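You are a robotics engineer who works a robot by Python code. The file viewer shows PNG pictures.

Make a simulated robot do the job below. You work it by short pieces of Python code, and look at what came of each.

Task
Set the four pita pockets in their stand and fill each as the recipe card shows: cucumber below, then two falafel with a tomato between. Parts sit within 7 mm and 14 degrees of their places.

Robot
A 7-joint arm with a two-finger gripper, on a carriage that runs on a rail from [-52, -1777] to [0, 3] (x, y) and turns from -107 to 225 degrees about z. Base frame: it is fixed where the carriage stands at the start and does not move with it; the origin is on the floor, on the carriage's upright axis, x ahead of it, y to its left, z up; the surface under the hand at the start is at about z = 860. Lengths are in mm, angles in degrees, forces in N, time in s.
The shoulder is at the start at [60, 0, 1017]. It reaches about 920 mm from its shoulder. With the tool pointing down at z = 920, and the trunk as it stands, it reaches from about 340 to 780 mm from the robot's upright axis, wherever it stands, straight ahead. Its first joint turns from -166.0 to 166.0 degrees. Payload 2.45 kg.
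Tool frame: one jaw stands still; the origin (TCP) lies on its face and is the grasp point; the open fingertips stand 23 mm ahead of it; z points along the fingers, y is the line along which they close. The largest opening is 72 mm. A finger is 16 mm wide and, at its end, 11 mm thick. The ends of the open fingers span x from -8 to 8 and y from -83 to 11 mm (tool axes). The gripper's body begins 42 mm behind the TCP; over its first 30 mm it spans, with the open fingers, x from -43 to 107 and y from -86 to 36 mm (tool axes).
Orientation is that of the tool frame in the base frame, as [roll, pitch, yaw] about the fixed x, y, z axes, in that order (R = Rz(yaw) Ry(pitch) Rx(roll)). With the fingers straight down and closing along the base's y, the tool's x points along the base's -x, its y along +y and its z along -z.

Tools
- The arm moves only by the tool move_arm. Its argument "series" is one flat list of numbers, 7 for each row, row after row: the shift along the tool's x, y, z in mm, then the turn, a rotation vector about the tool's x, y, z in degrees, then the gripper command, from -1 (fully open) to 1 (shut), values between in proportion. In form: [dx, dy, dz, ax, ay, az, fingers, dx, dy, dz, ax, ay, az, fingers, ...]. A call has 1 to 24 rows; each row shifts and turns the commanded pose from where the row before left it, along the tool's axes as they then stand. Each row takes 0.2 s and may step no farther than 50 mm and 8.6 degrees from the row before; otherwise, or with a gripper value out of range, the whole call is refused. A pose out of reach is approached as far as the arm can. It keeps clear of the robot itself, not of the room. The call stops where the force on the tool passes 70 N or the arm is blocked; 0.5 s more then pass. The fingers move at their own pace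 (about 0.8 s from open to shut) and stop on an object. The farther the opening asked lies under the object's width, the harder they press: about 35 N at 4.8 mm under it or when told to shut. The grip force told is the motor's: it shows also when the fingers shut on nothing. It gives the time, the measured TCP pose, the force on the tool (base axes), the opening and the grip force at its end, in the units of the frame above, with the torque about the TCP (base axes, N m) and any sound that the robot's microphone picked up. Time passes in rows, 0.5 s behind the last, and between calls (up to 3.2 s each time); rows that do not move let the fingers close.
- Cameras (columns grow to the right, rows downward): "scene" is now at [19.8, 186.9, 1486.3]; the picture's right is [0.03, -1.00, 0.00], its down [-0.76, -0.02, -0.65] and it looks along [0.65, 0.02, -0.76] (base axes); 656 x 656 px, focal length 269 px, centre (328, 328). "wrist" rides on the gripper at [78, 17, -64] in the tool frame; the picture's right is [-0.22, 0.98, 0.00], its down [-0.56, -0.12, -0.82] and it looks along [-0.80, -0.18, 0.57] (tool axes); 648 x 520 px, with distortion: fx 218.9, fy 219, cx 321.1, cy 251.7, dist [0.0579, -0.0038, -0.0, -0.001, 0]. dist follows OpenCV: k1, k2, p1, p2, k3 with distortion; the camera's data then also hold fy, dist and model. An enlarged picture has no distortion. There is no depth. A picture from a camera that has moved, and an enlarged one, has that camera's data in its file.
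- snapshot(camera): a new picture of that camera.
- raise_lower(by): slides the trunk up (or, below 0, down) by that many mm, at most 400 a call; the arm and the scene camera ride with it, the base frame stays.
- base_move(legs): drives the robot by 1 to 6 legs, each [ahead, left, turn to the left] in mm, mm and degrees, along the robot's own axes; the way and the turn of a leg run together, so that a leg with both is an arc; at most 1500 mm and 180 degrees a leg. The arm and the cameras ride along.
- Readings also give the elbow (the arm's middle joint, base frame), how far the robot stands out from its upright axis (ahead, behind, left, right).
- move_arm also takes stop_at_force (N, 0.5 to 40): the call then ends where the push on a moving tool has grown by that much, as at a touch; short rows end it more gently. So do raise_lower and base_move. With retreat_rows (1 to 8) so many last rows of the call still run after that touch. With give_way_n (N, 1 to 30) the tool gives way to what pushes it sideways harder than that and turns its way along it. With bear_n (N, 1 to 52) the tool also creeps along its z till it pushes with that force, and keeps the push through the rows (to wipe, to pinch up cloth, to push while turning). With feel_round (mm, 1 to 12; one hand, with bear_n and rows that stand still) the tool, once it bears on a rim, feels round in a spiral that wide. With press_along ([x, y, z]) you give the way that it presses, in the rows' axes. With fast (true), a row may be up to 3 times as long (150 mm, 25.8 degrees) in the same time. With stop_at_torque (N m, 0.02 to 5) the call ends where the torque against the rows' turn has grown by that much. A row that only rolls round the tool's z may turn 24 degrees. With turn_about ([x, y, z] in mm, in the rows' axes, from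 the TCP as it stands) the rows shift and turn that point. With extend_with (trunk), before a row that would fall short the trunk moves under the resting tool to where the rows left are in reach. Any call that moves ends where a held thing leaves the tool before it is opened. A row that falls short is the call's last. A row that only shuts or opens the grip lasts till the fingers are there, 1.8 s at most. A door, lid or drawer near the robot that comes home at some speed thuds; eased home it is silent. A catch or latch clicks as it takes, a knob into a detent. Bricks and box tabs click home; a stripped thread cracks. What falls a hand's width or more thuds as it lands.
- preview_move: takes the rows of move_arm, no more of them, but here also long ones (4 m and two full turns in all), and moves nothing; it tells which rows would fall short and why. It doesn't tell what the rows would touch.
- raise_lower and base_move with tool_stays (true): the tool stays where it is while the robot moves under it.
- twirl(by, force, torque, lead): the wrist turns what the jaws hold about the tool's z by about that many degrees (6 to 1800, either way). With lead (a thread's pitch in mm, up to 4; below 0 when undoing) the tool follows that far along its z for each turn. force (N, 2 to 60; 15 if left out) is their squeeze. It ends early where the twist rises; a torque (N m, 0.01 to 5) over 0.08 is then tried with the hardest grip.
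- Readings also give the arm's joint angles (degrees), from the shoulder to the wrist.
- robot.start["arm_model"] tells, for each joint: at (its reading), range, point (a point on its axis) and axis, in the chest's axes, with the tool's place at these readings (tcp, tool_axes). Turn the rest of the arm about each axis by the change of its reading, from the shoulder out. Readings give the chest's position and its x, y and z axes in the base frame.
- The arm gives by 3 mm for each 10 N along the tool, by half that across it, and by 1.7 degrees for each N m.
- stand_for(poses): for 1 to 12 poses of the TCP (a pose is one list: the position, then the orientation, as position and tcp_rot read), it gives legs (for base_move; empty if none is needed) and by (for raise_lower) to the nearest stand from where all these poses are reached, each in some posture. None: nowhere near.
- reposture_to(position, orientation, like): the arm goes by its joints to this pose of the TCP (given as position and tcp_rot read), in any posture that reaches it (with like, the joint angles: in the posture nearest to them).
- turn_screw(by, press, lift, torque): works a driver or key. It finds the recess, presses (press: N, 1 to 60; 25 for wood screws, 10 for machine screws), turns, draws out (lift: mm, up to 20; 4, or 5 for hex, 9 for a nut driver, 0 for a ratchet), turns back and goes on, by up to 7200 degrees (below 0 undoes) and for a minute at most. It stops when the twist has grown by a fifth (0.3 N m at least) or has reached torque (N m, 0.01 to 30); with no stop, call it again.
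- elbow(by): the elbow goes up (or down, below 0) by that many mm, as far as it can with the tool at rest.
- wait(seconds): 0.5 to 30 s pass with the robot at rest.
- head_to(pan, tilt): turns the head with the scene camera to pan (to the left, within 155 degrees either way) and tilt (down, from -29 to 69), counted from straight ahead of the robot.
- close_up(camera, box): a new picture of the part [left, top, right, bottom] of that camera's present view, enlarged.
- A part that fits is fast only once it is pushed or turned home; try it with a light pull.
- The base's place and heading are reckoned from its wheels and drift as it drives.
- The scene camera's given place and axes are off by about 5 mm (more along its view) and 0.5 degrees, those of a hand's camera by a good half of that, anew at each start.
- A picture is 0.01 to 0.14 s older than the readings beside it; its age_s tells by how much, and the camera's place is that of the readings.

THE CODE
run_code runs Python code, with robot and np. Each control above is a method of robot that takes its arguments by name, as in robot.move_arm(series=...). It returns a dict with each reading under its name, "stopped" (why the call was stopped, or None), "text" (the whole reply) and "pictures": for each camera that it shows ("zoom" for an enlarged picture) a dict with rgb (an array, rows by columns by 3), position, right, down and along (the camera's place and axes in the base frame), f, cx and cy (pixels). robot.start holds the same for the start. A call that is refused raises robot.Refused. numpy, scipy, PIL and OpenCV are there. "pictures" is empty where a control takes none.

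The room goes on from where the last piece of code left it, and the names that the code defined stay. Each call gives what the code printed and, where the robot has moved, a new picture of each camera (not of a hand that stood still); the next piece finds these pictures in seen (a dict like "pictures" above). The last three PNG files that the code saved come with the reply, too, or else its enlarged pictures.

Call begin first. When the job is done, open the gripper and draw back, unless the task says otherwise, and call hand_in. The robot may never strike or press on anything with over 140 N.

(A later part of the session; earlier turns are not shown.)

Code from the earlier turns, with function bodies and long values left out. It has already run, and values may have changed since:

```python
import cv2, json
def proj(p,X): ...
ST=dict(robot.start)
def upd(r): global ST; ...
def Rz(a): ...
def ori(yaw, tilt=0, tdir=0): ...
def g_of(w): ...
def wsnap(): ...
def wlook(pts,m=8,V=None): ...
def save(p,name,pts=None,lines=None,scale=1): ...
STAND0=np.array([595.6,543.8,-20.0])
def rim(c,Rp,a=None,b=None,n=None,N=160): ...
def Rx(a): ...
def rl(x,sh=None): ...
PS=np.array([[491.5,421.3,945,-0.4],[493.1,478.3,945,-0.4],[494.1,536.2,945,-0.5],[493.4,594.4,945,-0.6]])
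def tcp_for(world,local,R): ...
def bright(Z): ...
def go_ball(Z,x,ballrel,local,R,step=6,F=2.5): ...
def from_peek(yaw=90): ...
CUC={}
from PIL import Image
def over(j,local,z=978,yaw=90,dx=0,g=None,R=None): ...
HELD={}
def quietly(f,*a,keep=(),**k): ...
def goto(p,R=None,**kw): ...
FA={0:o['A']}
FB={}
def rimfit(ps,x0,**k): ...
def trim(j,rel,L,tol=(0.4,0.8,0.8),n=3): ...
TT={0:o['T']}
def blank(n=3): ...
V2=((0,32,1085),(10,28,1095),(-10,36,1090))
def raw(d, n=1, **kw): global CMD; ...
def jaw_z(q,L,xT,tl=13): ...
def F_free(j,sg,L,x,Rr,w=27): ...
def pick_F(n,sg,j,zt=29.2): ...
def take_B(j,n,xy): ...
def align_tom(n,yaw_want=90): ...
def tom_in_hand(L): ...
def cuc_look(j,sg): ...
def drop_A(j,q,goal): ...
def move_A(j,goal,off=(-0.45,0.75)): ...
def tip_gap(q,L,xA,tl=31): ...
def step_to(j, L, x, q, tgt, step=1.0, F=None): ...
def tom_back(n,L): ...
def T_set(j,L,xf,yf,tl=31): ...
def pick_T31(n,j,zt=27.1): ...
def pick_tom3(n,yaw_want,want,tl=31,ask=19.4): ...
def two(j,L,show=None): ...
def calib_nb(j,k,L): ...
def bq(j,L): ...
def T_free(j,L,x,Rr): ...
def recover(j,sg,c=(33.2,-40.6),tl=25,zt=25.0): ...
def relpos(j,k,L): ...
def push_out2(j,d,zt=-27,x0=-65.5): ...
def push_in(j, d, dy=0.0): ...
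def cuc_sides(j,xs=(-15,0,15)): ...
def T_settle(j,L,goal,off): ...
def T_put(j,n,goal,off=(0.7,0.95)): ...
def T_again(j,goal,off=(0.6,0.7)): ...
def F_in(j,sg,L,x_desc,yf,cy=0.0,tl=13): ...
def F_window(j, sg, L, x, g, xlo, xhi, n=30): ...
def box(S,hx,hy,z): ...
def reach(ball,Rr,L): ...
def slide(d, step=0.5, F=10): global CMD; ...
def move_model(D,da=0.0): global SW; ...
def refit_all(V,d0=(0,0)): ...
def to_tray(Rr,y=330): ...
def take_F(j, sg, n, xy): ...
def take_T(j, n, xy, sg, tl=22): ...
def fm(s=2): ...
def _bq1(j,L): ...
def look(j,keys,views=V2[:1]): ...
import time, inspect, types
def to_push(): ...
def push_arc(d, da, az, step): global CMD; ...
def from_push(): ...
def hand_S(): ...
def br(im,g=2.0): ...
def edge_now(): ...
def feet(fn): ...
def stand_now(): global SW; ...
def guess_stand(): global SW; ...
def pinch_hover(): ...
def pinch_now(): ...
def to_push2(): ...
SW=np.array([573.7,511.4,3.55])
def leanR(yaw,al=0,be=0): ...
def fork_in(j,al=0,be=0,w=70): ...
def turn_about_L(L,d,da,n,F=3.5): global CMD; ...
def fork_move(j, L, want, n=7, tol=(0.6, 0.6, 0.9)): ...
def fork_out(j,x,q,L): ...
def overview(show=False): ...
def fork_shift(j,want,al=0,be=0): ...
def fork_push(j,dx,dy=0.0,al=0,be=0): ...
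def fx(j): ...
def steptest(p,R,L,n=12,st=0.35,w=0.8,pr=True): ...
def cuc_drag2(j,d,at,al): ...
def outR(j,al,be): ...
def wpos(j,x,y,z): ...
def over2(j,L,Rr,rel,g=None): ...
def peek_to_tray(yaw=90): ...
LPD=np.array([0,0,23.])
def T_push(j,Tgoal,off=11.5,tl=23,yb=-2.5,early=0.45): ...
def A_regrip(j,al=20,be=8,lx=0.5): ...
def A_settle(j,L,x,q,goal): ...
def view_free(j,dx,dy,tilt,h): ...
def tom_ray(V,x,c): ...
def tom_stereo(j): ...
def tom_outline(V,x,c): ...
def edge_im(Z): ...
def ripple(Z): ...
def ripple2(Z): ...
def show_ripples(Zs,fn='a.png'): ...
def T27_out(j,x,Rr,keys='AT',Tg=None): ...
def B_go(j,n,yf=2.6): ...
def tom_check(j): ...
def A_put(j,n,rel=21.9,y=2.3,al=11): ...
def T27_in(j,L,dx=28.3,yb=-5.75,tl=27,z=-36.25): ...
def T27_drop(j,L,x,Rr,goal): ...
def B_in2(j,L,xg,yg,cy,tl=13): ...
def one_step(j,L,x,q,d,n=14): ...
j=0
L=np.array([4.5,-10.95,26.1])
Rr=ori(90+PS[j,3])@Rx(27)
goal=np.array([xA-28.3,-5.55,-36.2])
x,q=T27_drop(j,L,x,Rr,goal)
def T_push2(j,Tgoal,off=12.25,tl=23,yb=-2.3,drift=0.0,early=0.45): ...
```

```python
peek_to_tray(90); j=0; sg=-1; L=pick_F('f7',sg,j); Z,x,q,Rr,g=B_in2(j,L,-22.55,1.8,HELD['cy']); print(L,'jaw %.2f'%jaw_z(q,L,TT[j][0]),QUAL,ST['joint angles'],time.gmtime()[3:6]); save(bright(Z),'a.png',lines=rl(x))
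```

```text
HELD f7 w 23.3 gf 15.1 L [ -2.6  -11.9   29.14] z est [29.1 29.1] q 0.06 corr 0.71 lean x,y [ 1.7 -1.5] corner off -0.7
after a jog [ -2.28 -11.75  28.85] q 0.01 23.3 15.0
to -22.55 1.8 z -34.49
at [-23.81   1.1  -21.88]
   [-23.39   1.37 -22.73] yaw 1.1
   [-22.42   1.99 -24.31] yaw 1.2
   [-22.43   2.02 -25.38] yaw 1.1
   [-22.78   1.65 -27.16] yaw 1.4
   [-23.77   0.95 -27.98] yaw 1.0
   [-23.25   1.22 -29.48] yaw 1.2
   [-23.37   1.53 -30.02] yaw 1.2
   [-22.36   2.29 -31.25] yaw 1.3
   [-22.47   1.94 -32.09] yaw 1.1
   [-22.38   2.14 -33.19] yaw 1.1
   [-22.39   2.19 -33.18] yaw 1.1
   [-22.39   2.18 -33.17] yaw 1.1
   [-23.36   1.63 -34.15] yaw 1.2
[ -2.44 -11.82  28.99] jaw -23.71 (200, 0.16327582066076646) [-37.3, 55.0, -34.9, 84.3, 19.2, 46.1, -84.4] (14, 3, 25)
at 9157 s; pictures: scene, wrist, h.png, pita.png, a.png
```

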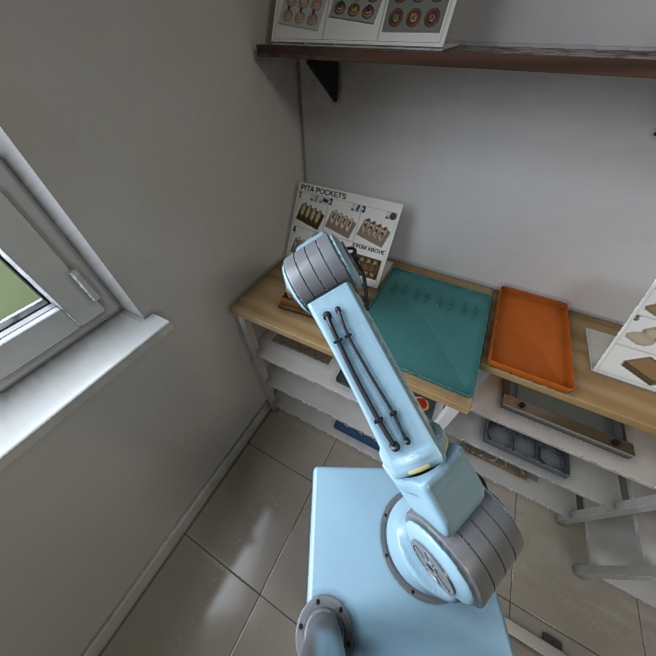

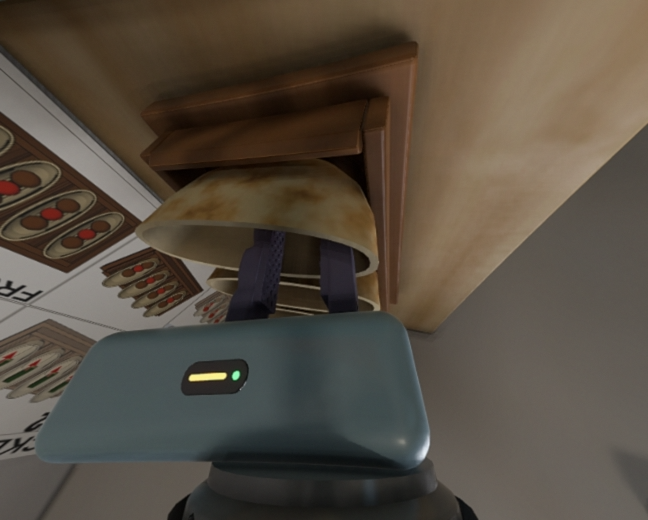

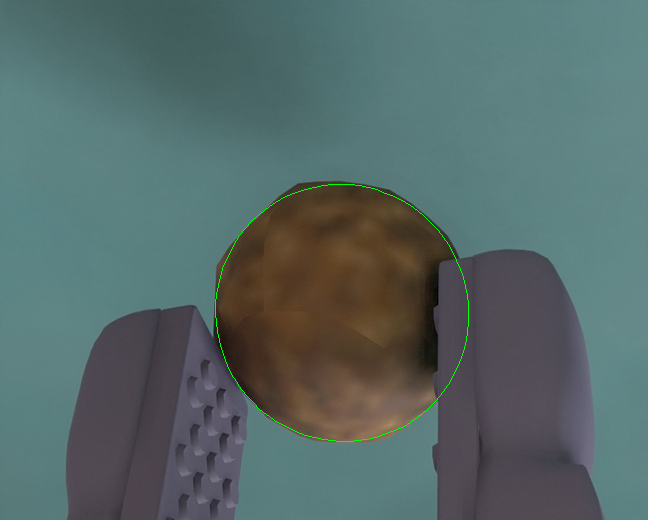

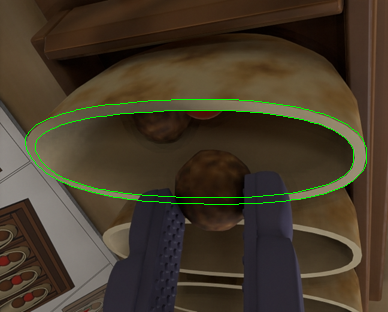

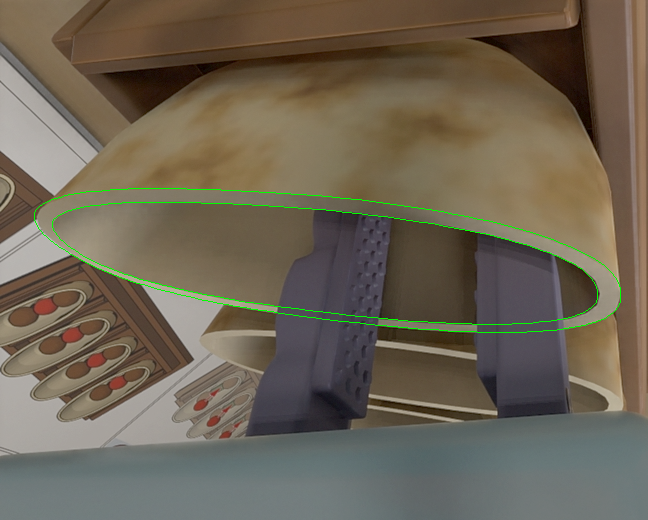

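```python
x,q=one_step(j,L,x,q,[0.1,0.06,-0.01])
if q[0]<-22.6: x,q=one_step(j,L,x,q,[0.08,0.05,0])
if -22.55<q[0]<-21.95 and -34.9<q[2]<-33.6 and 1.2<q[1]<2.6:
    q=F_free(j,sg,L,x,Rr); FB[j]=np.array([q[0],q[1],0,0]); o=look(j,'ABT',V2[:2]); show_ripples([tom_check(0)],'b.png')
else: print('not released'); blank(3)
print(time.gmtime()[3:6])
```

```text
4 [-22.39   2.14 -34.23] yaw 1.2 jaw -24.02 (202, 0.16827691319077942)
released at [-22.39   2.11 -34.18]
pocket 0 A x 22.62 y 2.58 yaw -0 q 0.74 (sd 0.01)  B x -22.96 y 2.59 yaw 1 q 0.85 (sd 0.02)  T x -0.04 y -5.37 yaw 0 q 0.15 (sd 0.09)
(14, 5, 9)
at 9176 s; pictures: scene, wrist, top.png, b.png
```

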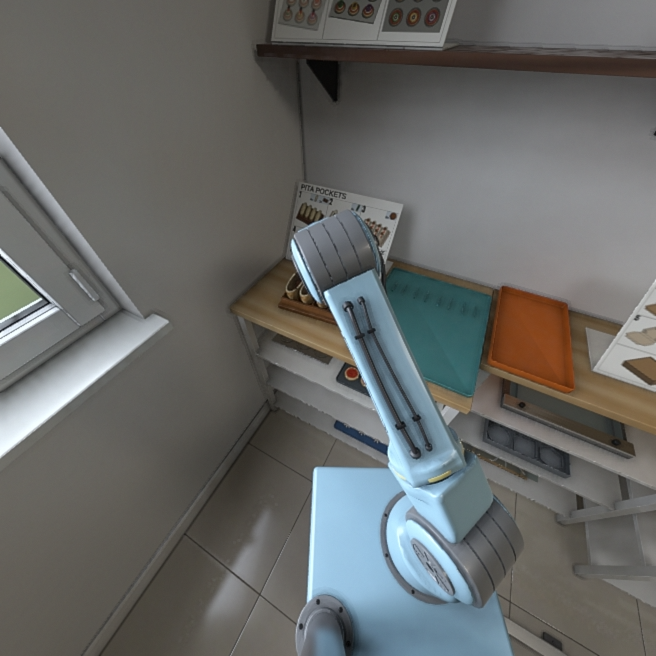

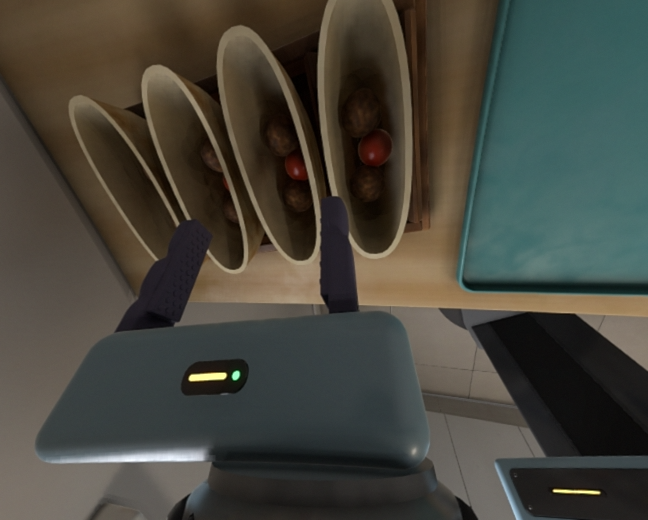

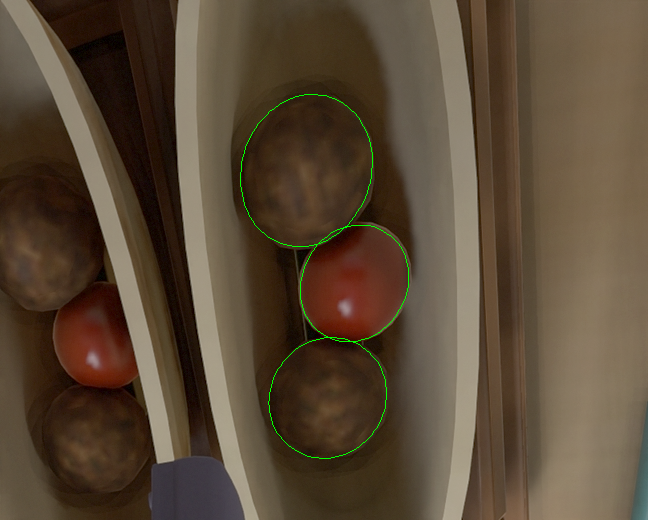

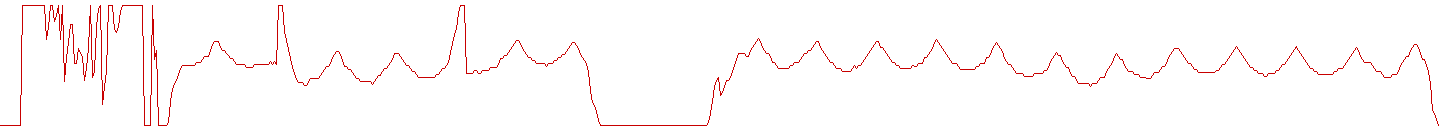

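```python
before={j:(FA[j][:2].copy(),FB[j][:2].copy(),TT[j][:2].copy()) for j in range(4)}
upd(robot.wait(seconds=30)); upd(robot.wait(seconds=30)); tiles=[]; Zs=[]
for j in range(4):
    o=look(j,'ABT',V2[:1]); tiles.append(np.array(Image.open('top.png').convert('RGB'))[:,170:480]); Zs.append(tom_check(j))
    print('    change',(FA[j][:2]-before[j][0]).round(2),(FB[j][:2]-before[j][1]).round(2),(TT[j][:2]-before[j][2]).round(2))
off=overview(); Image.fromarray(br(np.concatenate(tiles[::-1],1))).save('a.png'); show_ripples(Zs,'b.png')
for j in range(4):
    Q=Rz(off[j,2])[:2,:2]; row=[]
    for nm,v,nom in (('A',FA[j][:2],26.3),('T',TT[j][:2],0),('B',FB[j][:2],-26.3),('cuc',np.array([CUC[j][0],0]),0)):
        row.append('%s %.1f/%.1f'%(nm,np.linalg.norm(v-[nom,0]),np.linalg.norm(off[j,:2]+Q@v-[nom,0])))
    print(j,'off place (pita/stand frame):',row)
print('stand moved',np.linalg.norm(SW[:2]-np.array(STAND0)[:2]),'turned',SW[2]-STAND0[2],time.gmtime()[3:6]); blank(1)
```

```text
pocket 0 A x 22.66 y 2.62 yaw 0 q 0.73 (sd 0.00)  B x -22.94 y 2.60 yaw 2 q 0.88 (sd 0.00)  T x 0.07 y -5.31 yaw 0 q 0.13 (sd 0.00)
    change [0.03 0.04] [0.03 0.01] [0.11 0.06]
pocket 1 A x 22.37 y 2.56 yaw -1 q 0.73 (sd 0.00)  B x -21.92 y 2.70 yaw 1 q 0.88 (sd 0.00)  T x 0.43 y -5.17 yaw 0 q 0.09 (sd 0.00)
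    change [-0.07 -0.02] [-0.05  0.12] [ 0.18 -0.06]
pocket 2 A x 22.97 y 2.59 yaw 0 q 0.77 (sd 0.00)  B x -21.91 y 1.26 yaw 0 q 0.65 (sd 0.00)  T x 1.08 y -5.47 yaw 0 q 0.15 (sd 0.00)
    change [-0.03 -0.05] [-0.03 -0.05] [ 0.04 -0.11]
pocket 3 A x 22.46 y 2.65 yaw -0 q 0.62 (sd 0.00)  B x -21.89 y 2.70 yaw 1 q 0.78 (sd 0.00)  T x 0.50 y -5.51 yaw 0 q 0.12 (sd 0.00)
    change [-0.05  0.02] [-0.22  0.37] [ 0.1  -0.18]
stand seen at [574.95 510.65] 6
[[-1.41  0.54 -2.15]
 [-0.22  0.53  0.45]
 [-1.12  0.65 -2.9 ]
 [-1.02  0.71  1.99]]
0 off place (pita/stand frame): ['A 4.5/5.5', 'T 5.3/5.0', 'B 4.3/4.5', 'cuc 0.0/1.5']
1 off place (pita/stand frame): ['A 4.7/5.3', 'T 5.2/4.6', 'B 5.1/5.2', 'cuc 0.1/0.6']
2 off place (pita/stand frame): ['A 4.2/4.8', 'T 5.6/4.9', 'B 4.6/4.5', 'cuc 0.7/0.7']
3 off place (pita/stand frame): ['A 4.7/6.5', 'T 5.5/4.8', 'B 5.2/4.2', 'cuc 0.6/0.8']
stand moved 39.10716046966332 turned 23.55 (14, 7, 58)
at 9248 s; pictures: scene, wrist, a.png, b.png, z0.png
```

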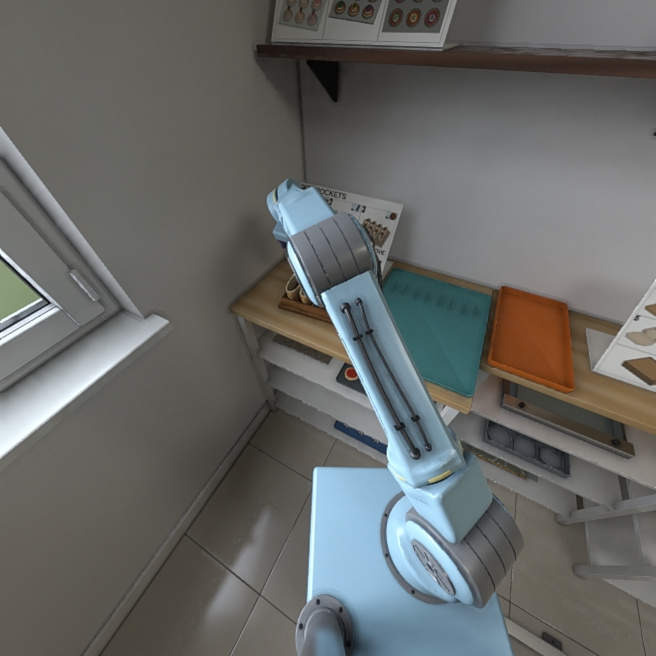

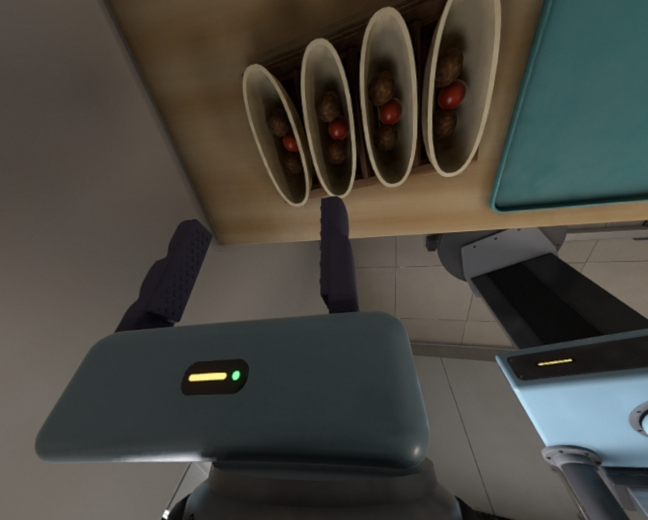

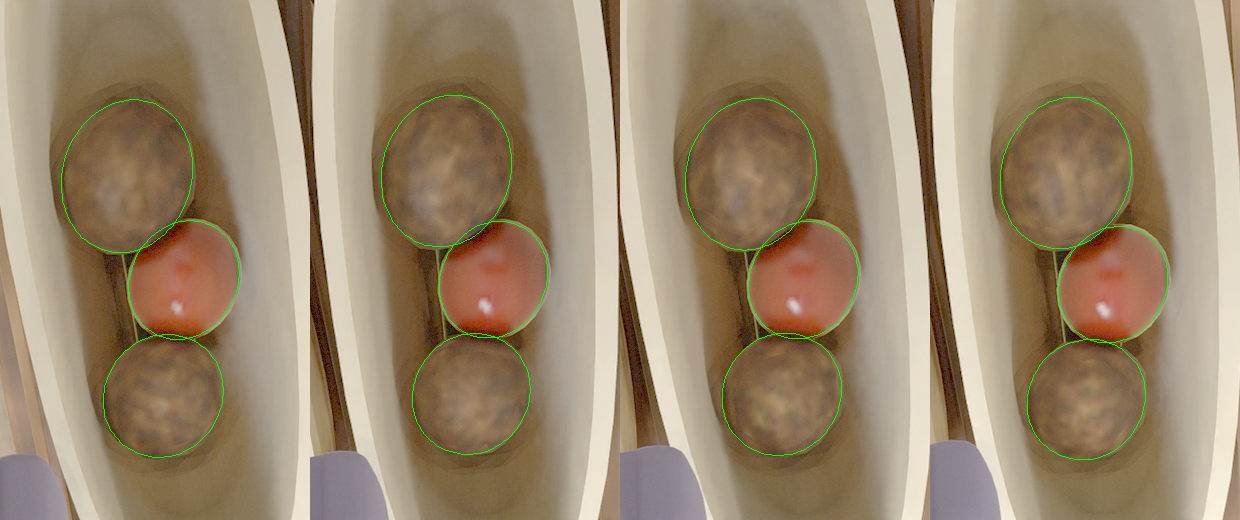

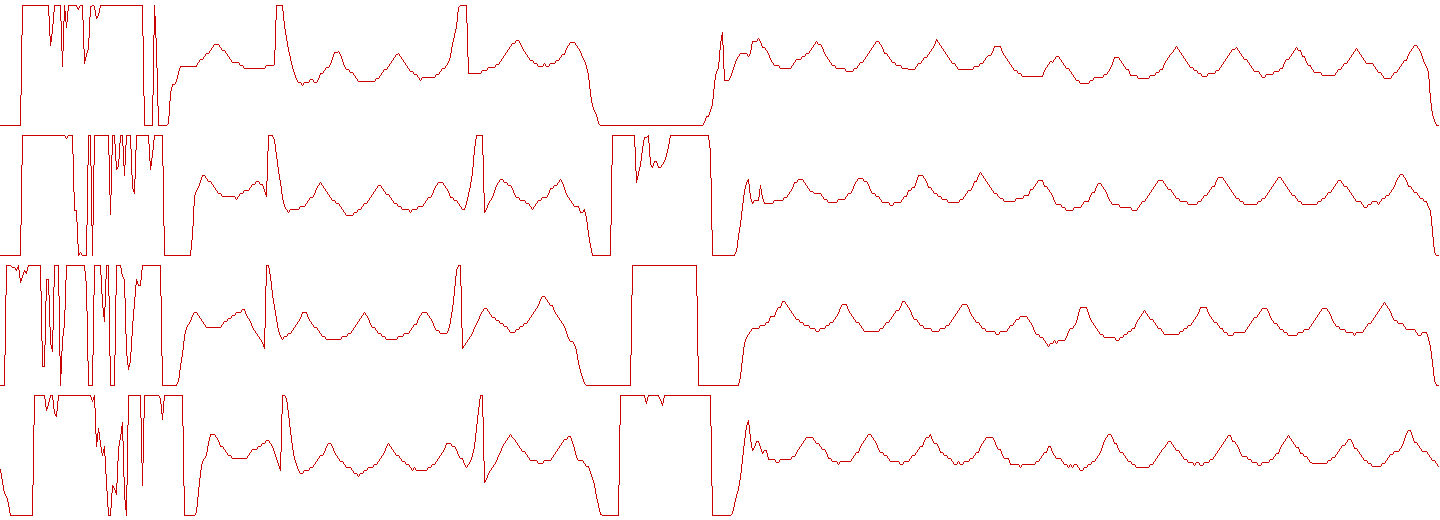

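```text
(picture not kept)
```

```python
rows=[]
for j in (3,0):
    R=ori(180,33,10); quietly(goto,tcp_for([PS[j,0]-3,PS[j,1],1165],[84,18,-65],R),R,gain=0.15,g=g_of(72),quiet=True); upd(robot.wait(seconds=0.6))
    V=wsnap(); Z=wlook(rim(PS[j,:3],Rz(PS[j,3])),4,V); x=rimfit([Z],PS[j],free=(0,1,2,3),rng=(4,3,2,1.2,0.8),verbose=False); print(j,x[:4],np.array(Z['position']),ST['joint angles'])
    zz=x[2]-36; tl=[]
    for sx in (1,-1):
        for sy in (1,-1):
            c=np.r_[x[:2],zz]+Rz(SW[2])@np.array([sx*59.7,sy*28.5,0]); Zp=wlook(np.array([c+[a,b,0] for a in (-14,14) for b in (-14,14)]),1,V)
            gx,gy=np.meshgrid(np.arange(12,-12,-0.08),np.arange(12,-12,-0.08),indexing='ij'); P=c+np.stack([gx.ravel(),gy.ravel(),0*gx.ravel()],1)@Rz(SW[2]).T; uv=proj(Zp,P)
            im=cv2.remap(Zp['rgb'],uv[:,0].reshape(gx.shape).astype(np.float32),uv[:,1].reshape(gx.shape).astype(np.float32),cv2.INTER_LINEAR); im=np.clip(255*(im/255.)**0.55*1.5,0,255).astype(np.uint8)
            cv2.drawMarker(im,(150,150),(0,255,0),markerSize=24); tl.append(im)
    rows.append(np.concatenate(tl,1))
Image.fromarray(np.concatenate(rows,0)).save('a.png'); blank(2)
```

```text
3 [567.57 597.07 943.28   5.68] [ 567.71  599.76 1165.25] [-40.3, 61.7, -26.0, 42.2, -18.9, 64.6, -139.8]
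0 [578.33 426.97 943.96   1.34] [ 578.14  427.77 1166.31] [-38.0, 40.3, -26.1, 87.6, -13.5, 32.5, -137.8]
at 9252 s; pictures: scene, wrist, a.png, z0.png, z1.png
```

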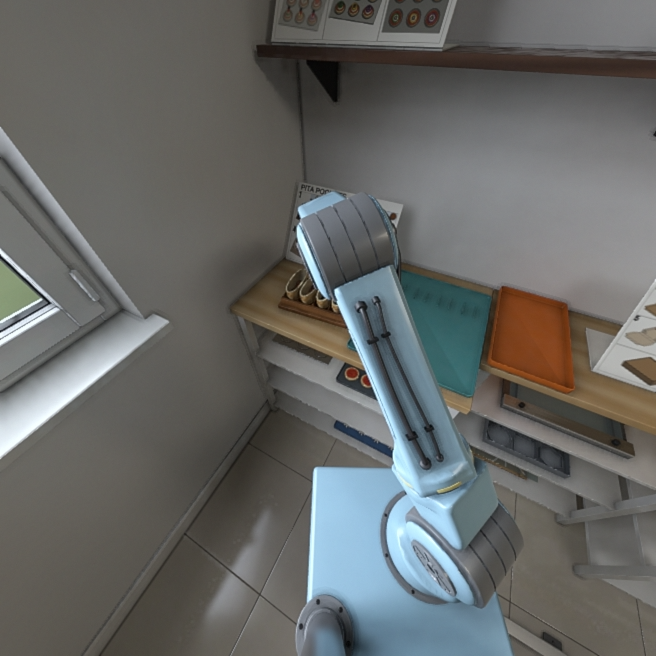

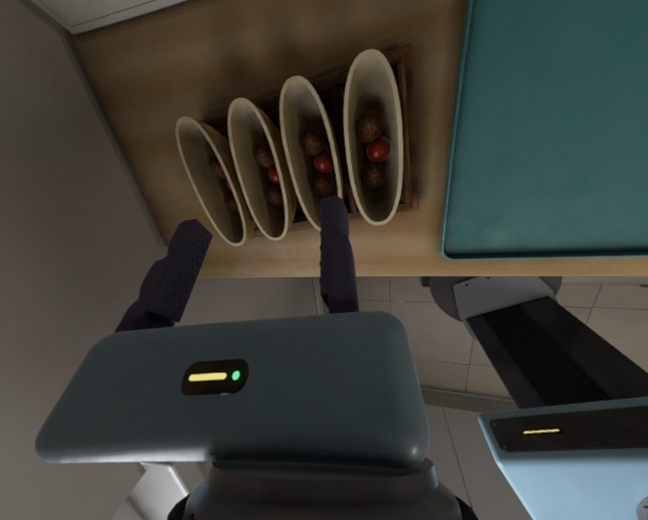

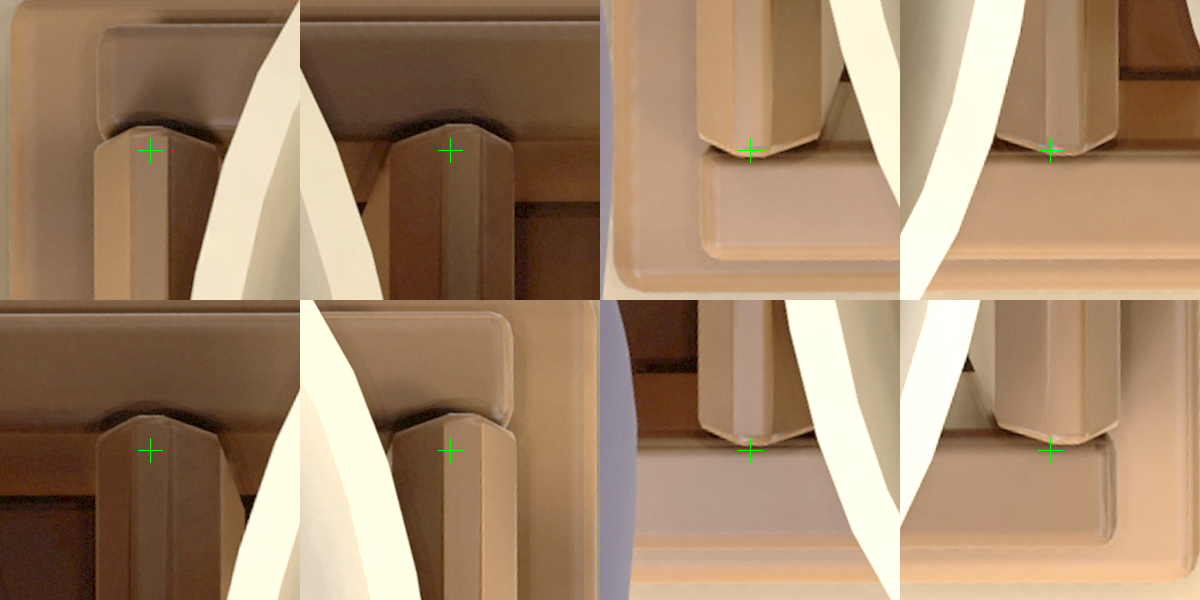

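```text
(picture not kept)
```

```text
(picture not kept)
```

```python
r = robot.wait(seconds=0.5)
print(r['text'])
```

```text
time: 9252.8
position: [539.0, 453.8, 1065.2]
tcp_rot: [-173.9, -32.3, -1.8]
wrist_force: [0.2, -0.6, -0.3]
mean force: [-0.07, 0.17, 0.05]
moment: [-0.01, 0.04, 0.0]
width: 72.0
grasp_force: 0.1
joint angles: [-38.0, 40.3, -26.1, 87.6, -13.5, 32.5, -137.8]
elbow: [202.2, 273.8, 1371.6]
trunk travel left (down, up): [-563.0, 27.0]
robot x, y, heading: [1.9, -0.7, 24.8]
stands out: [731.0, 1002.0, 273.0, 1830.0]
chest position: [-0.6, -0.2, 1080.4]
chest axes: [[0.9061, 0.423, 0.0], [-0.423, 0.9061, 0.0], [0.0, 0.0, 1.0]]
head pan, tilt: [1.6, 49.4]
at 9253 s; pictures: scene, wrist
```

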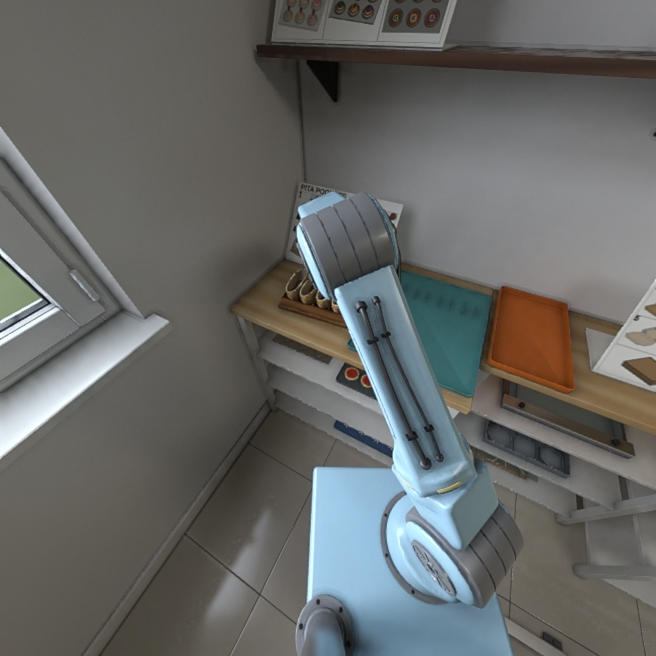

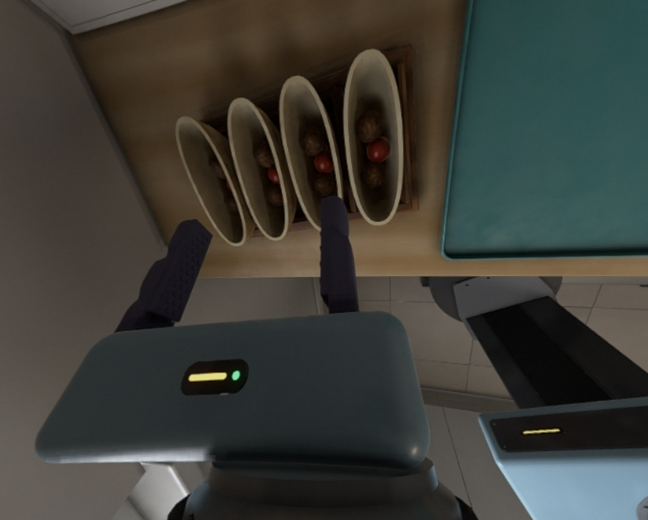

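```python
quietly(from_peek,90)
r=quietly(goto,[450,250,1100],ori(60),g=g_of(72))
r=robot.wait(seconds=3)
print(r['text'])
```

```text
time: 9260.6
position: [451.7, 250.4, 1100.5]
tcp_rot: [-179.9, 0.0, -119.9]
wrist_force: [0.1, -0.8, 0.9]
mean force: [-0.03, 0.19, 0.0]
moment: [0.01, 0.02, -0.02]
width: 72.0
grasp_force: 0.1
joint angles: [-42.9, 27.9, -51.8, 107.3, 7.4, 67.3, -73.5]
elbow: [162.5, 208.6, 1430.5]
trunk travel left (down, up): [-563.0, 27.0]
robot x, y, heading: [1.9, -0.7, 24.8]
stands out: [578.0, 1002.0, 245.0, 1830.0]
chest position: [-0.7, -0.3, 1081.1]
chest axes: [[0.9061, 0.423, 0.0], [-0.423, 0.9061, 0.0], [0.0, 0.0, 1.0]]
head pan, tilt: [1.6, 49.4]
at 9261 s; pictures: scene, wrist
```

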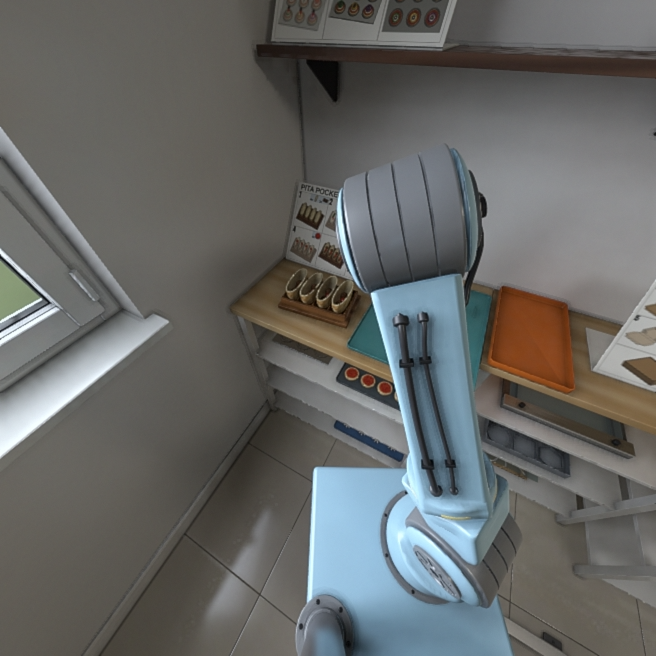

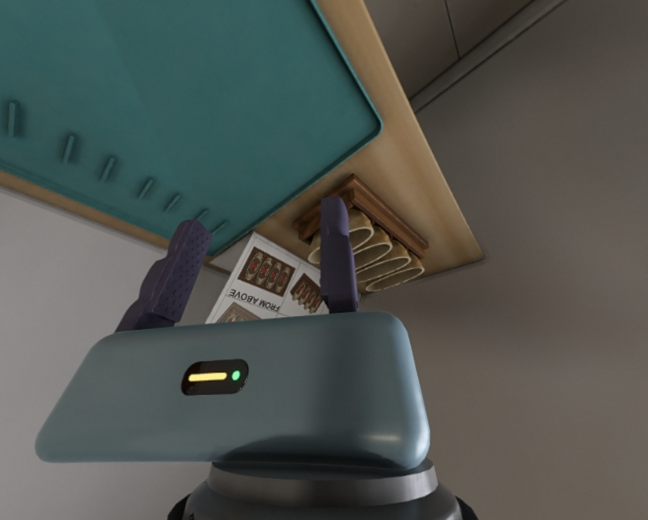

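Request:
hand_in()

```text
Handed in.
```

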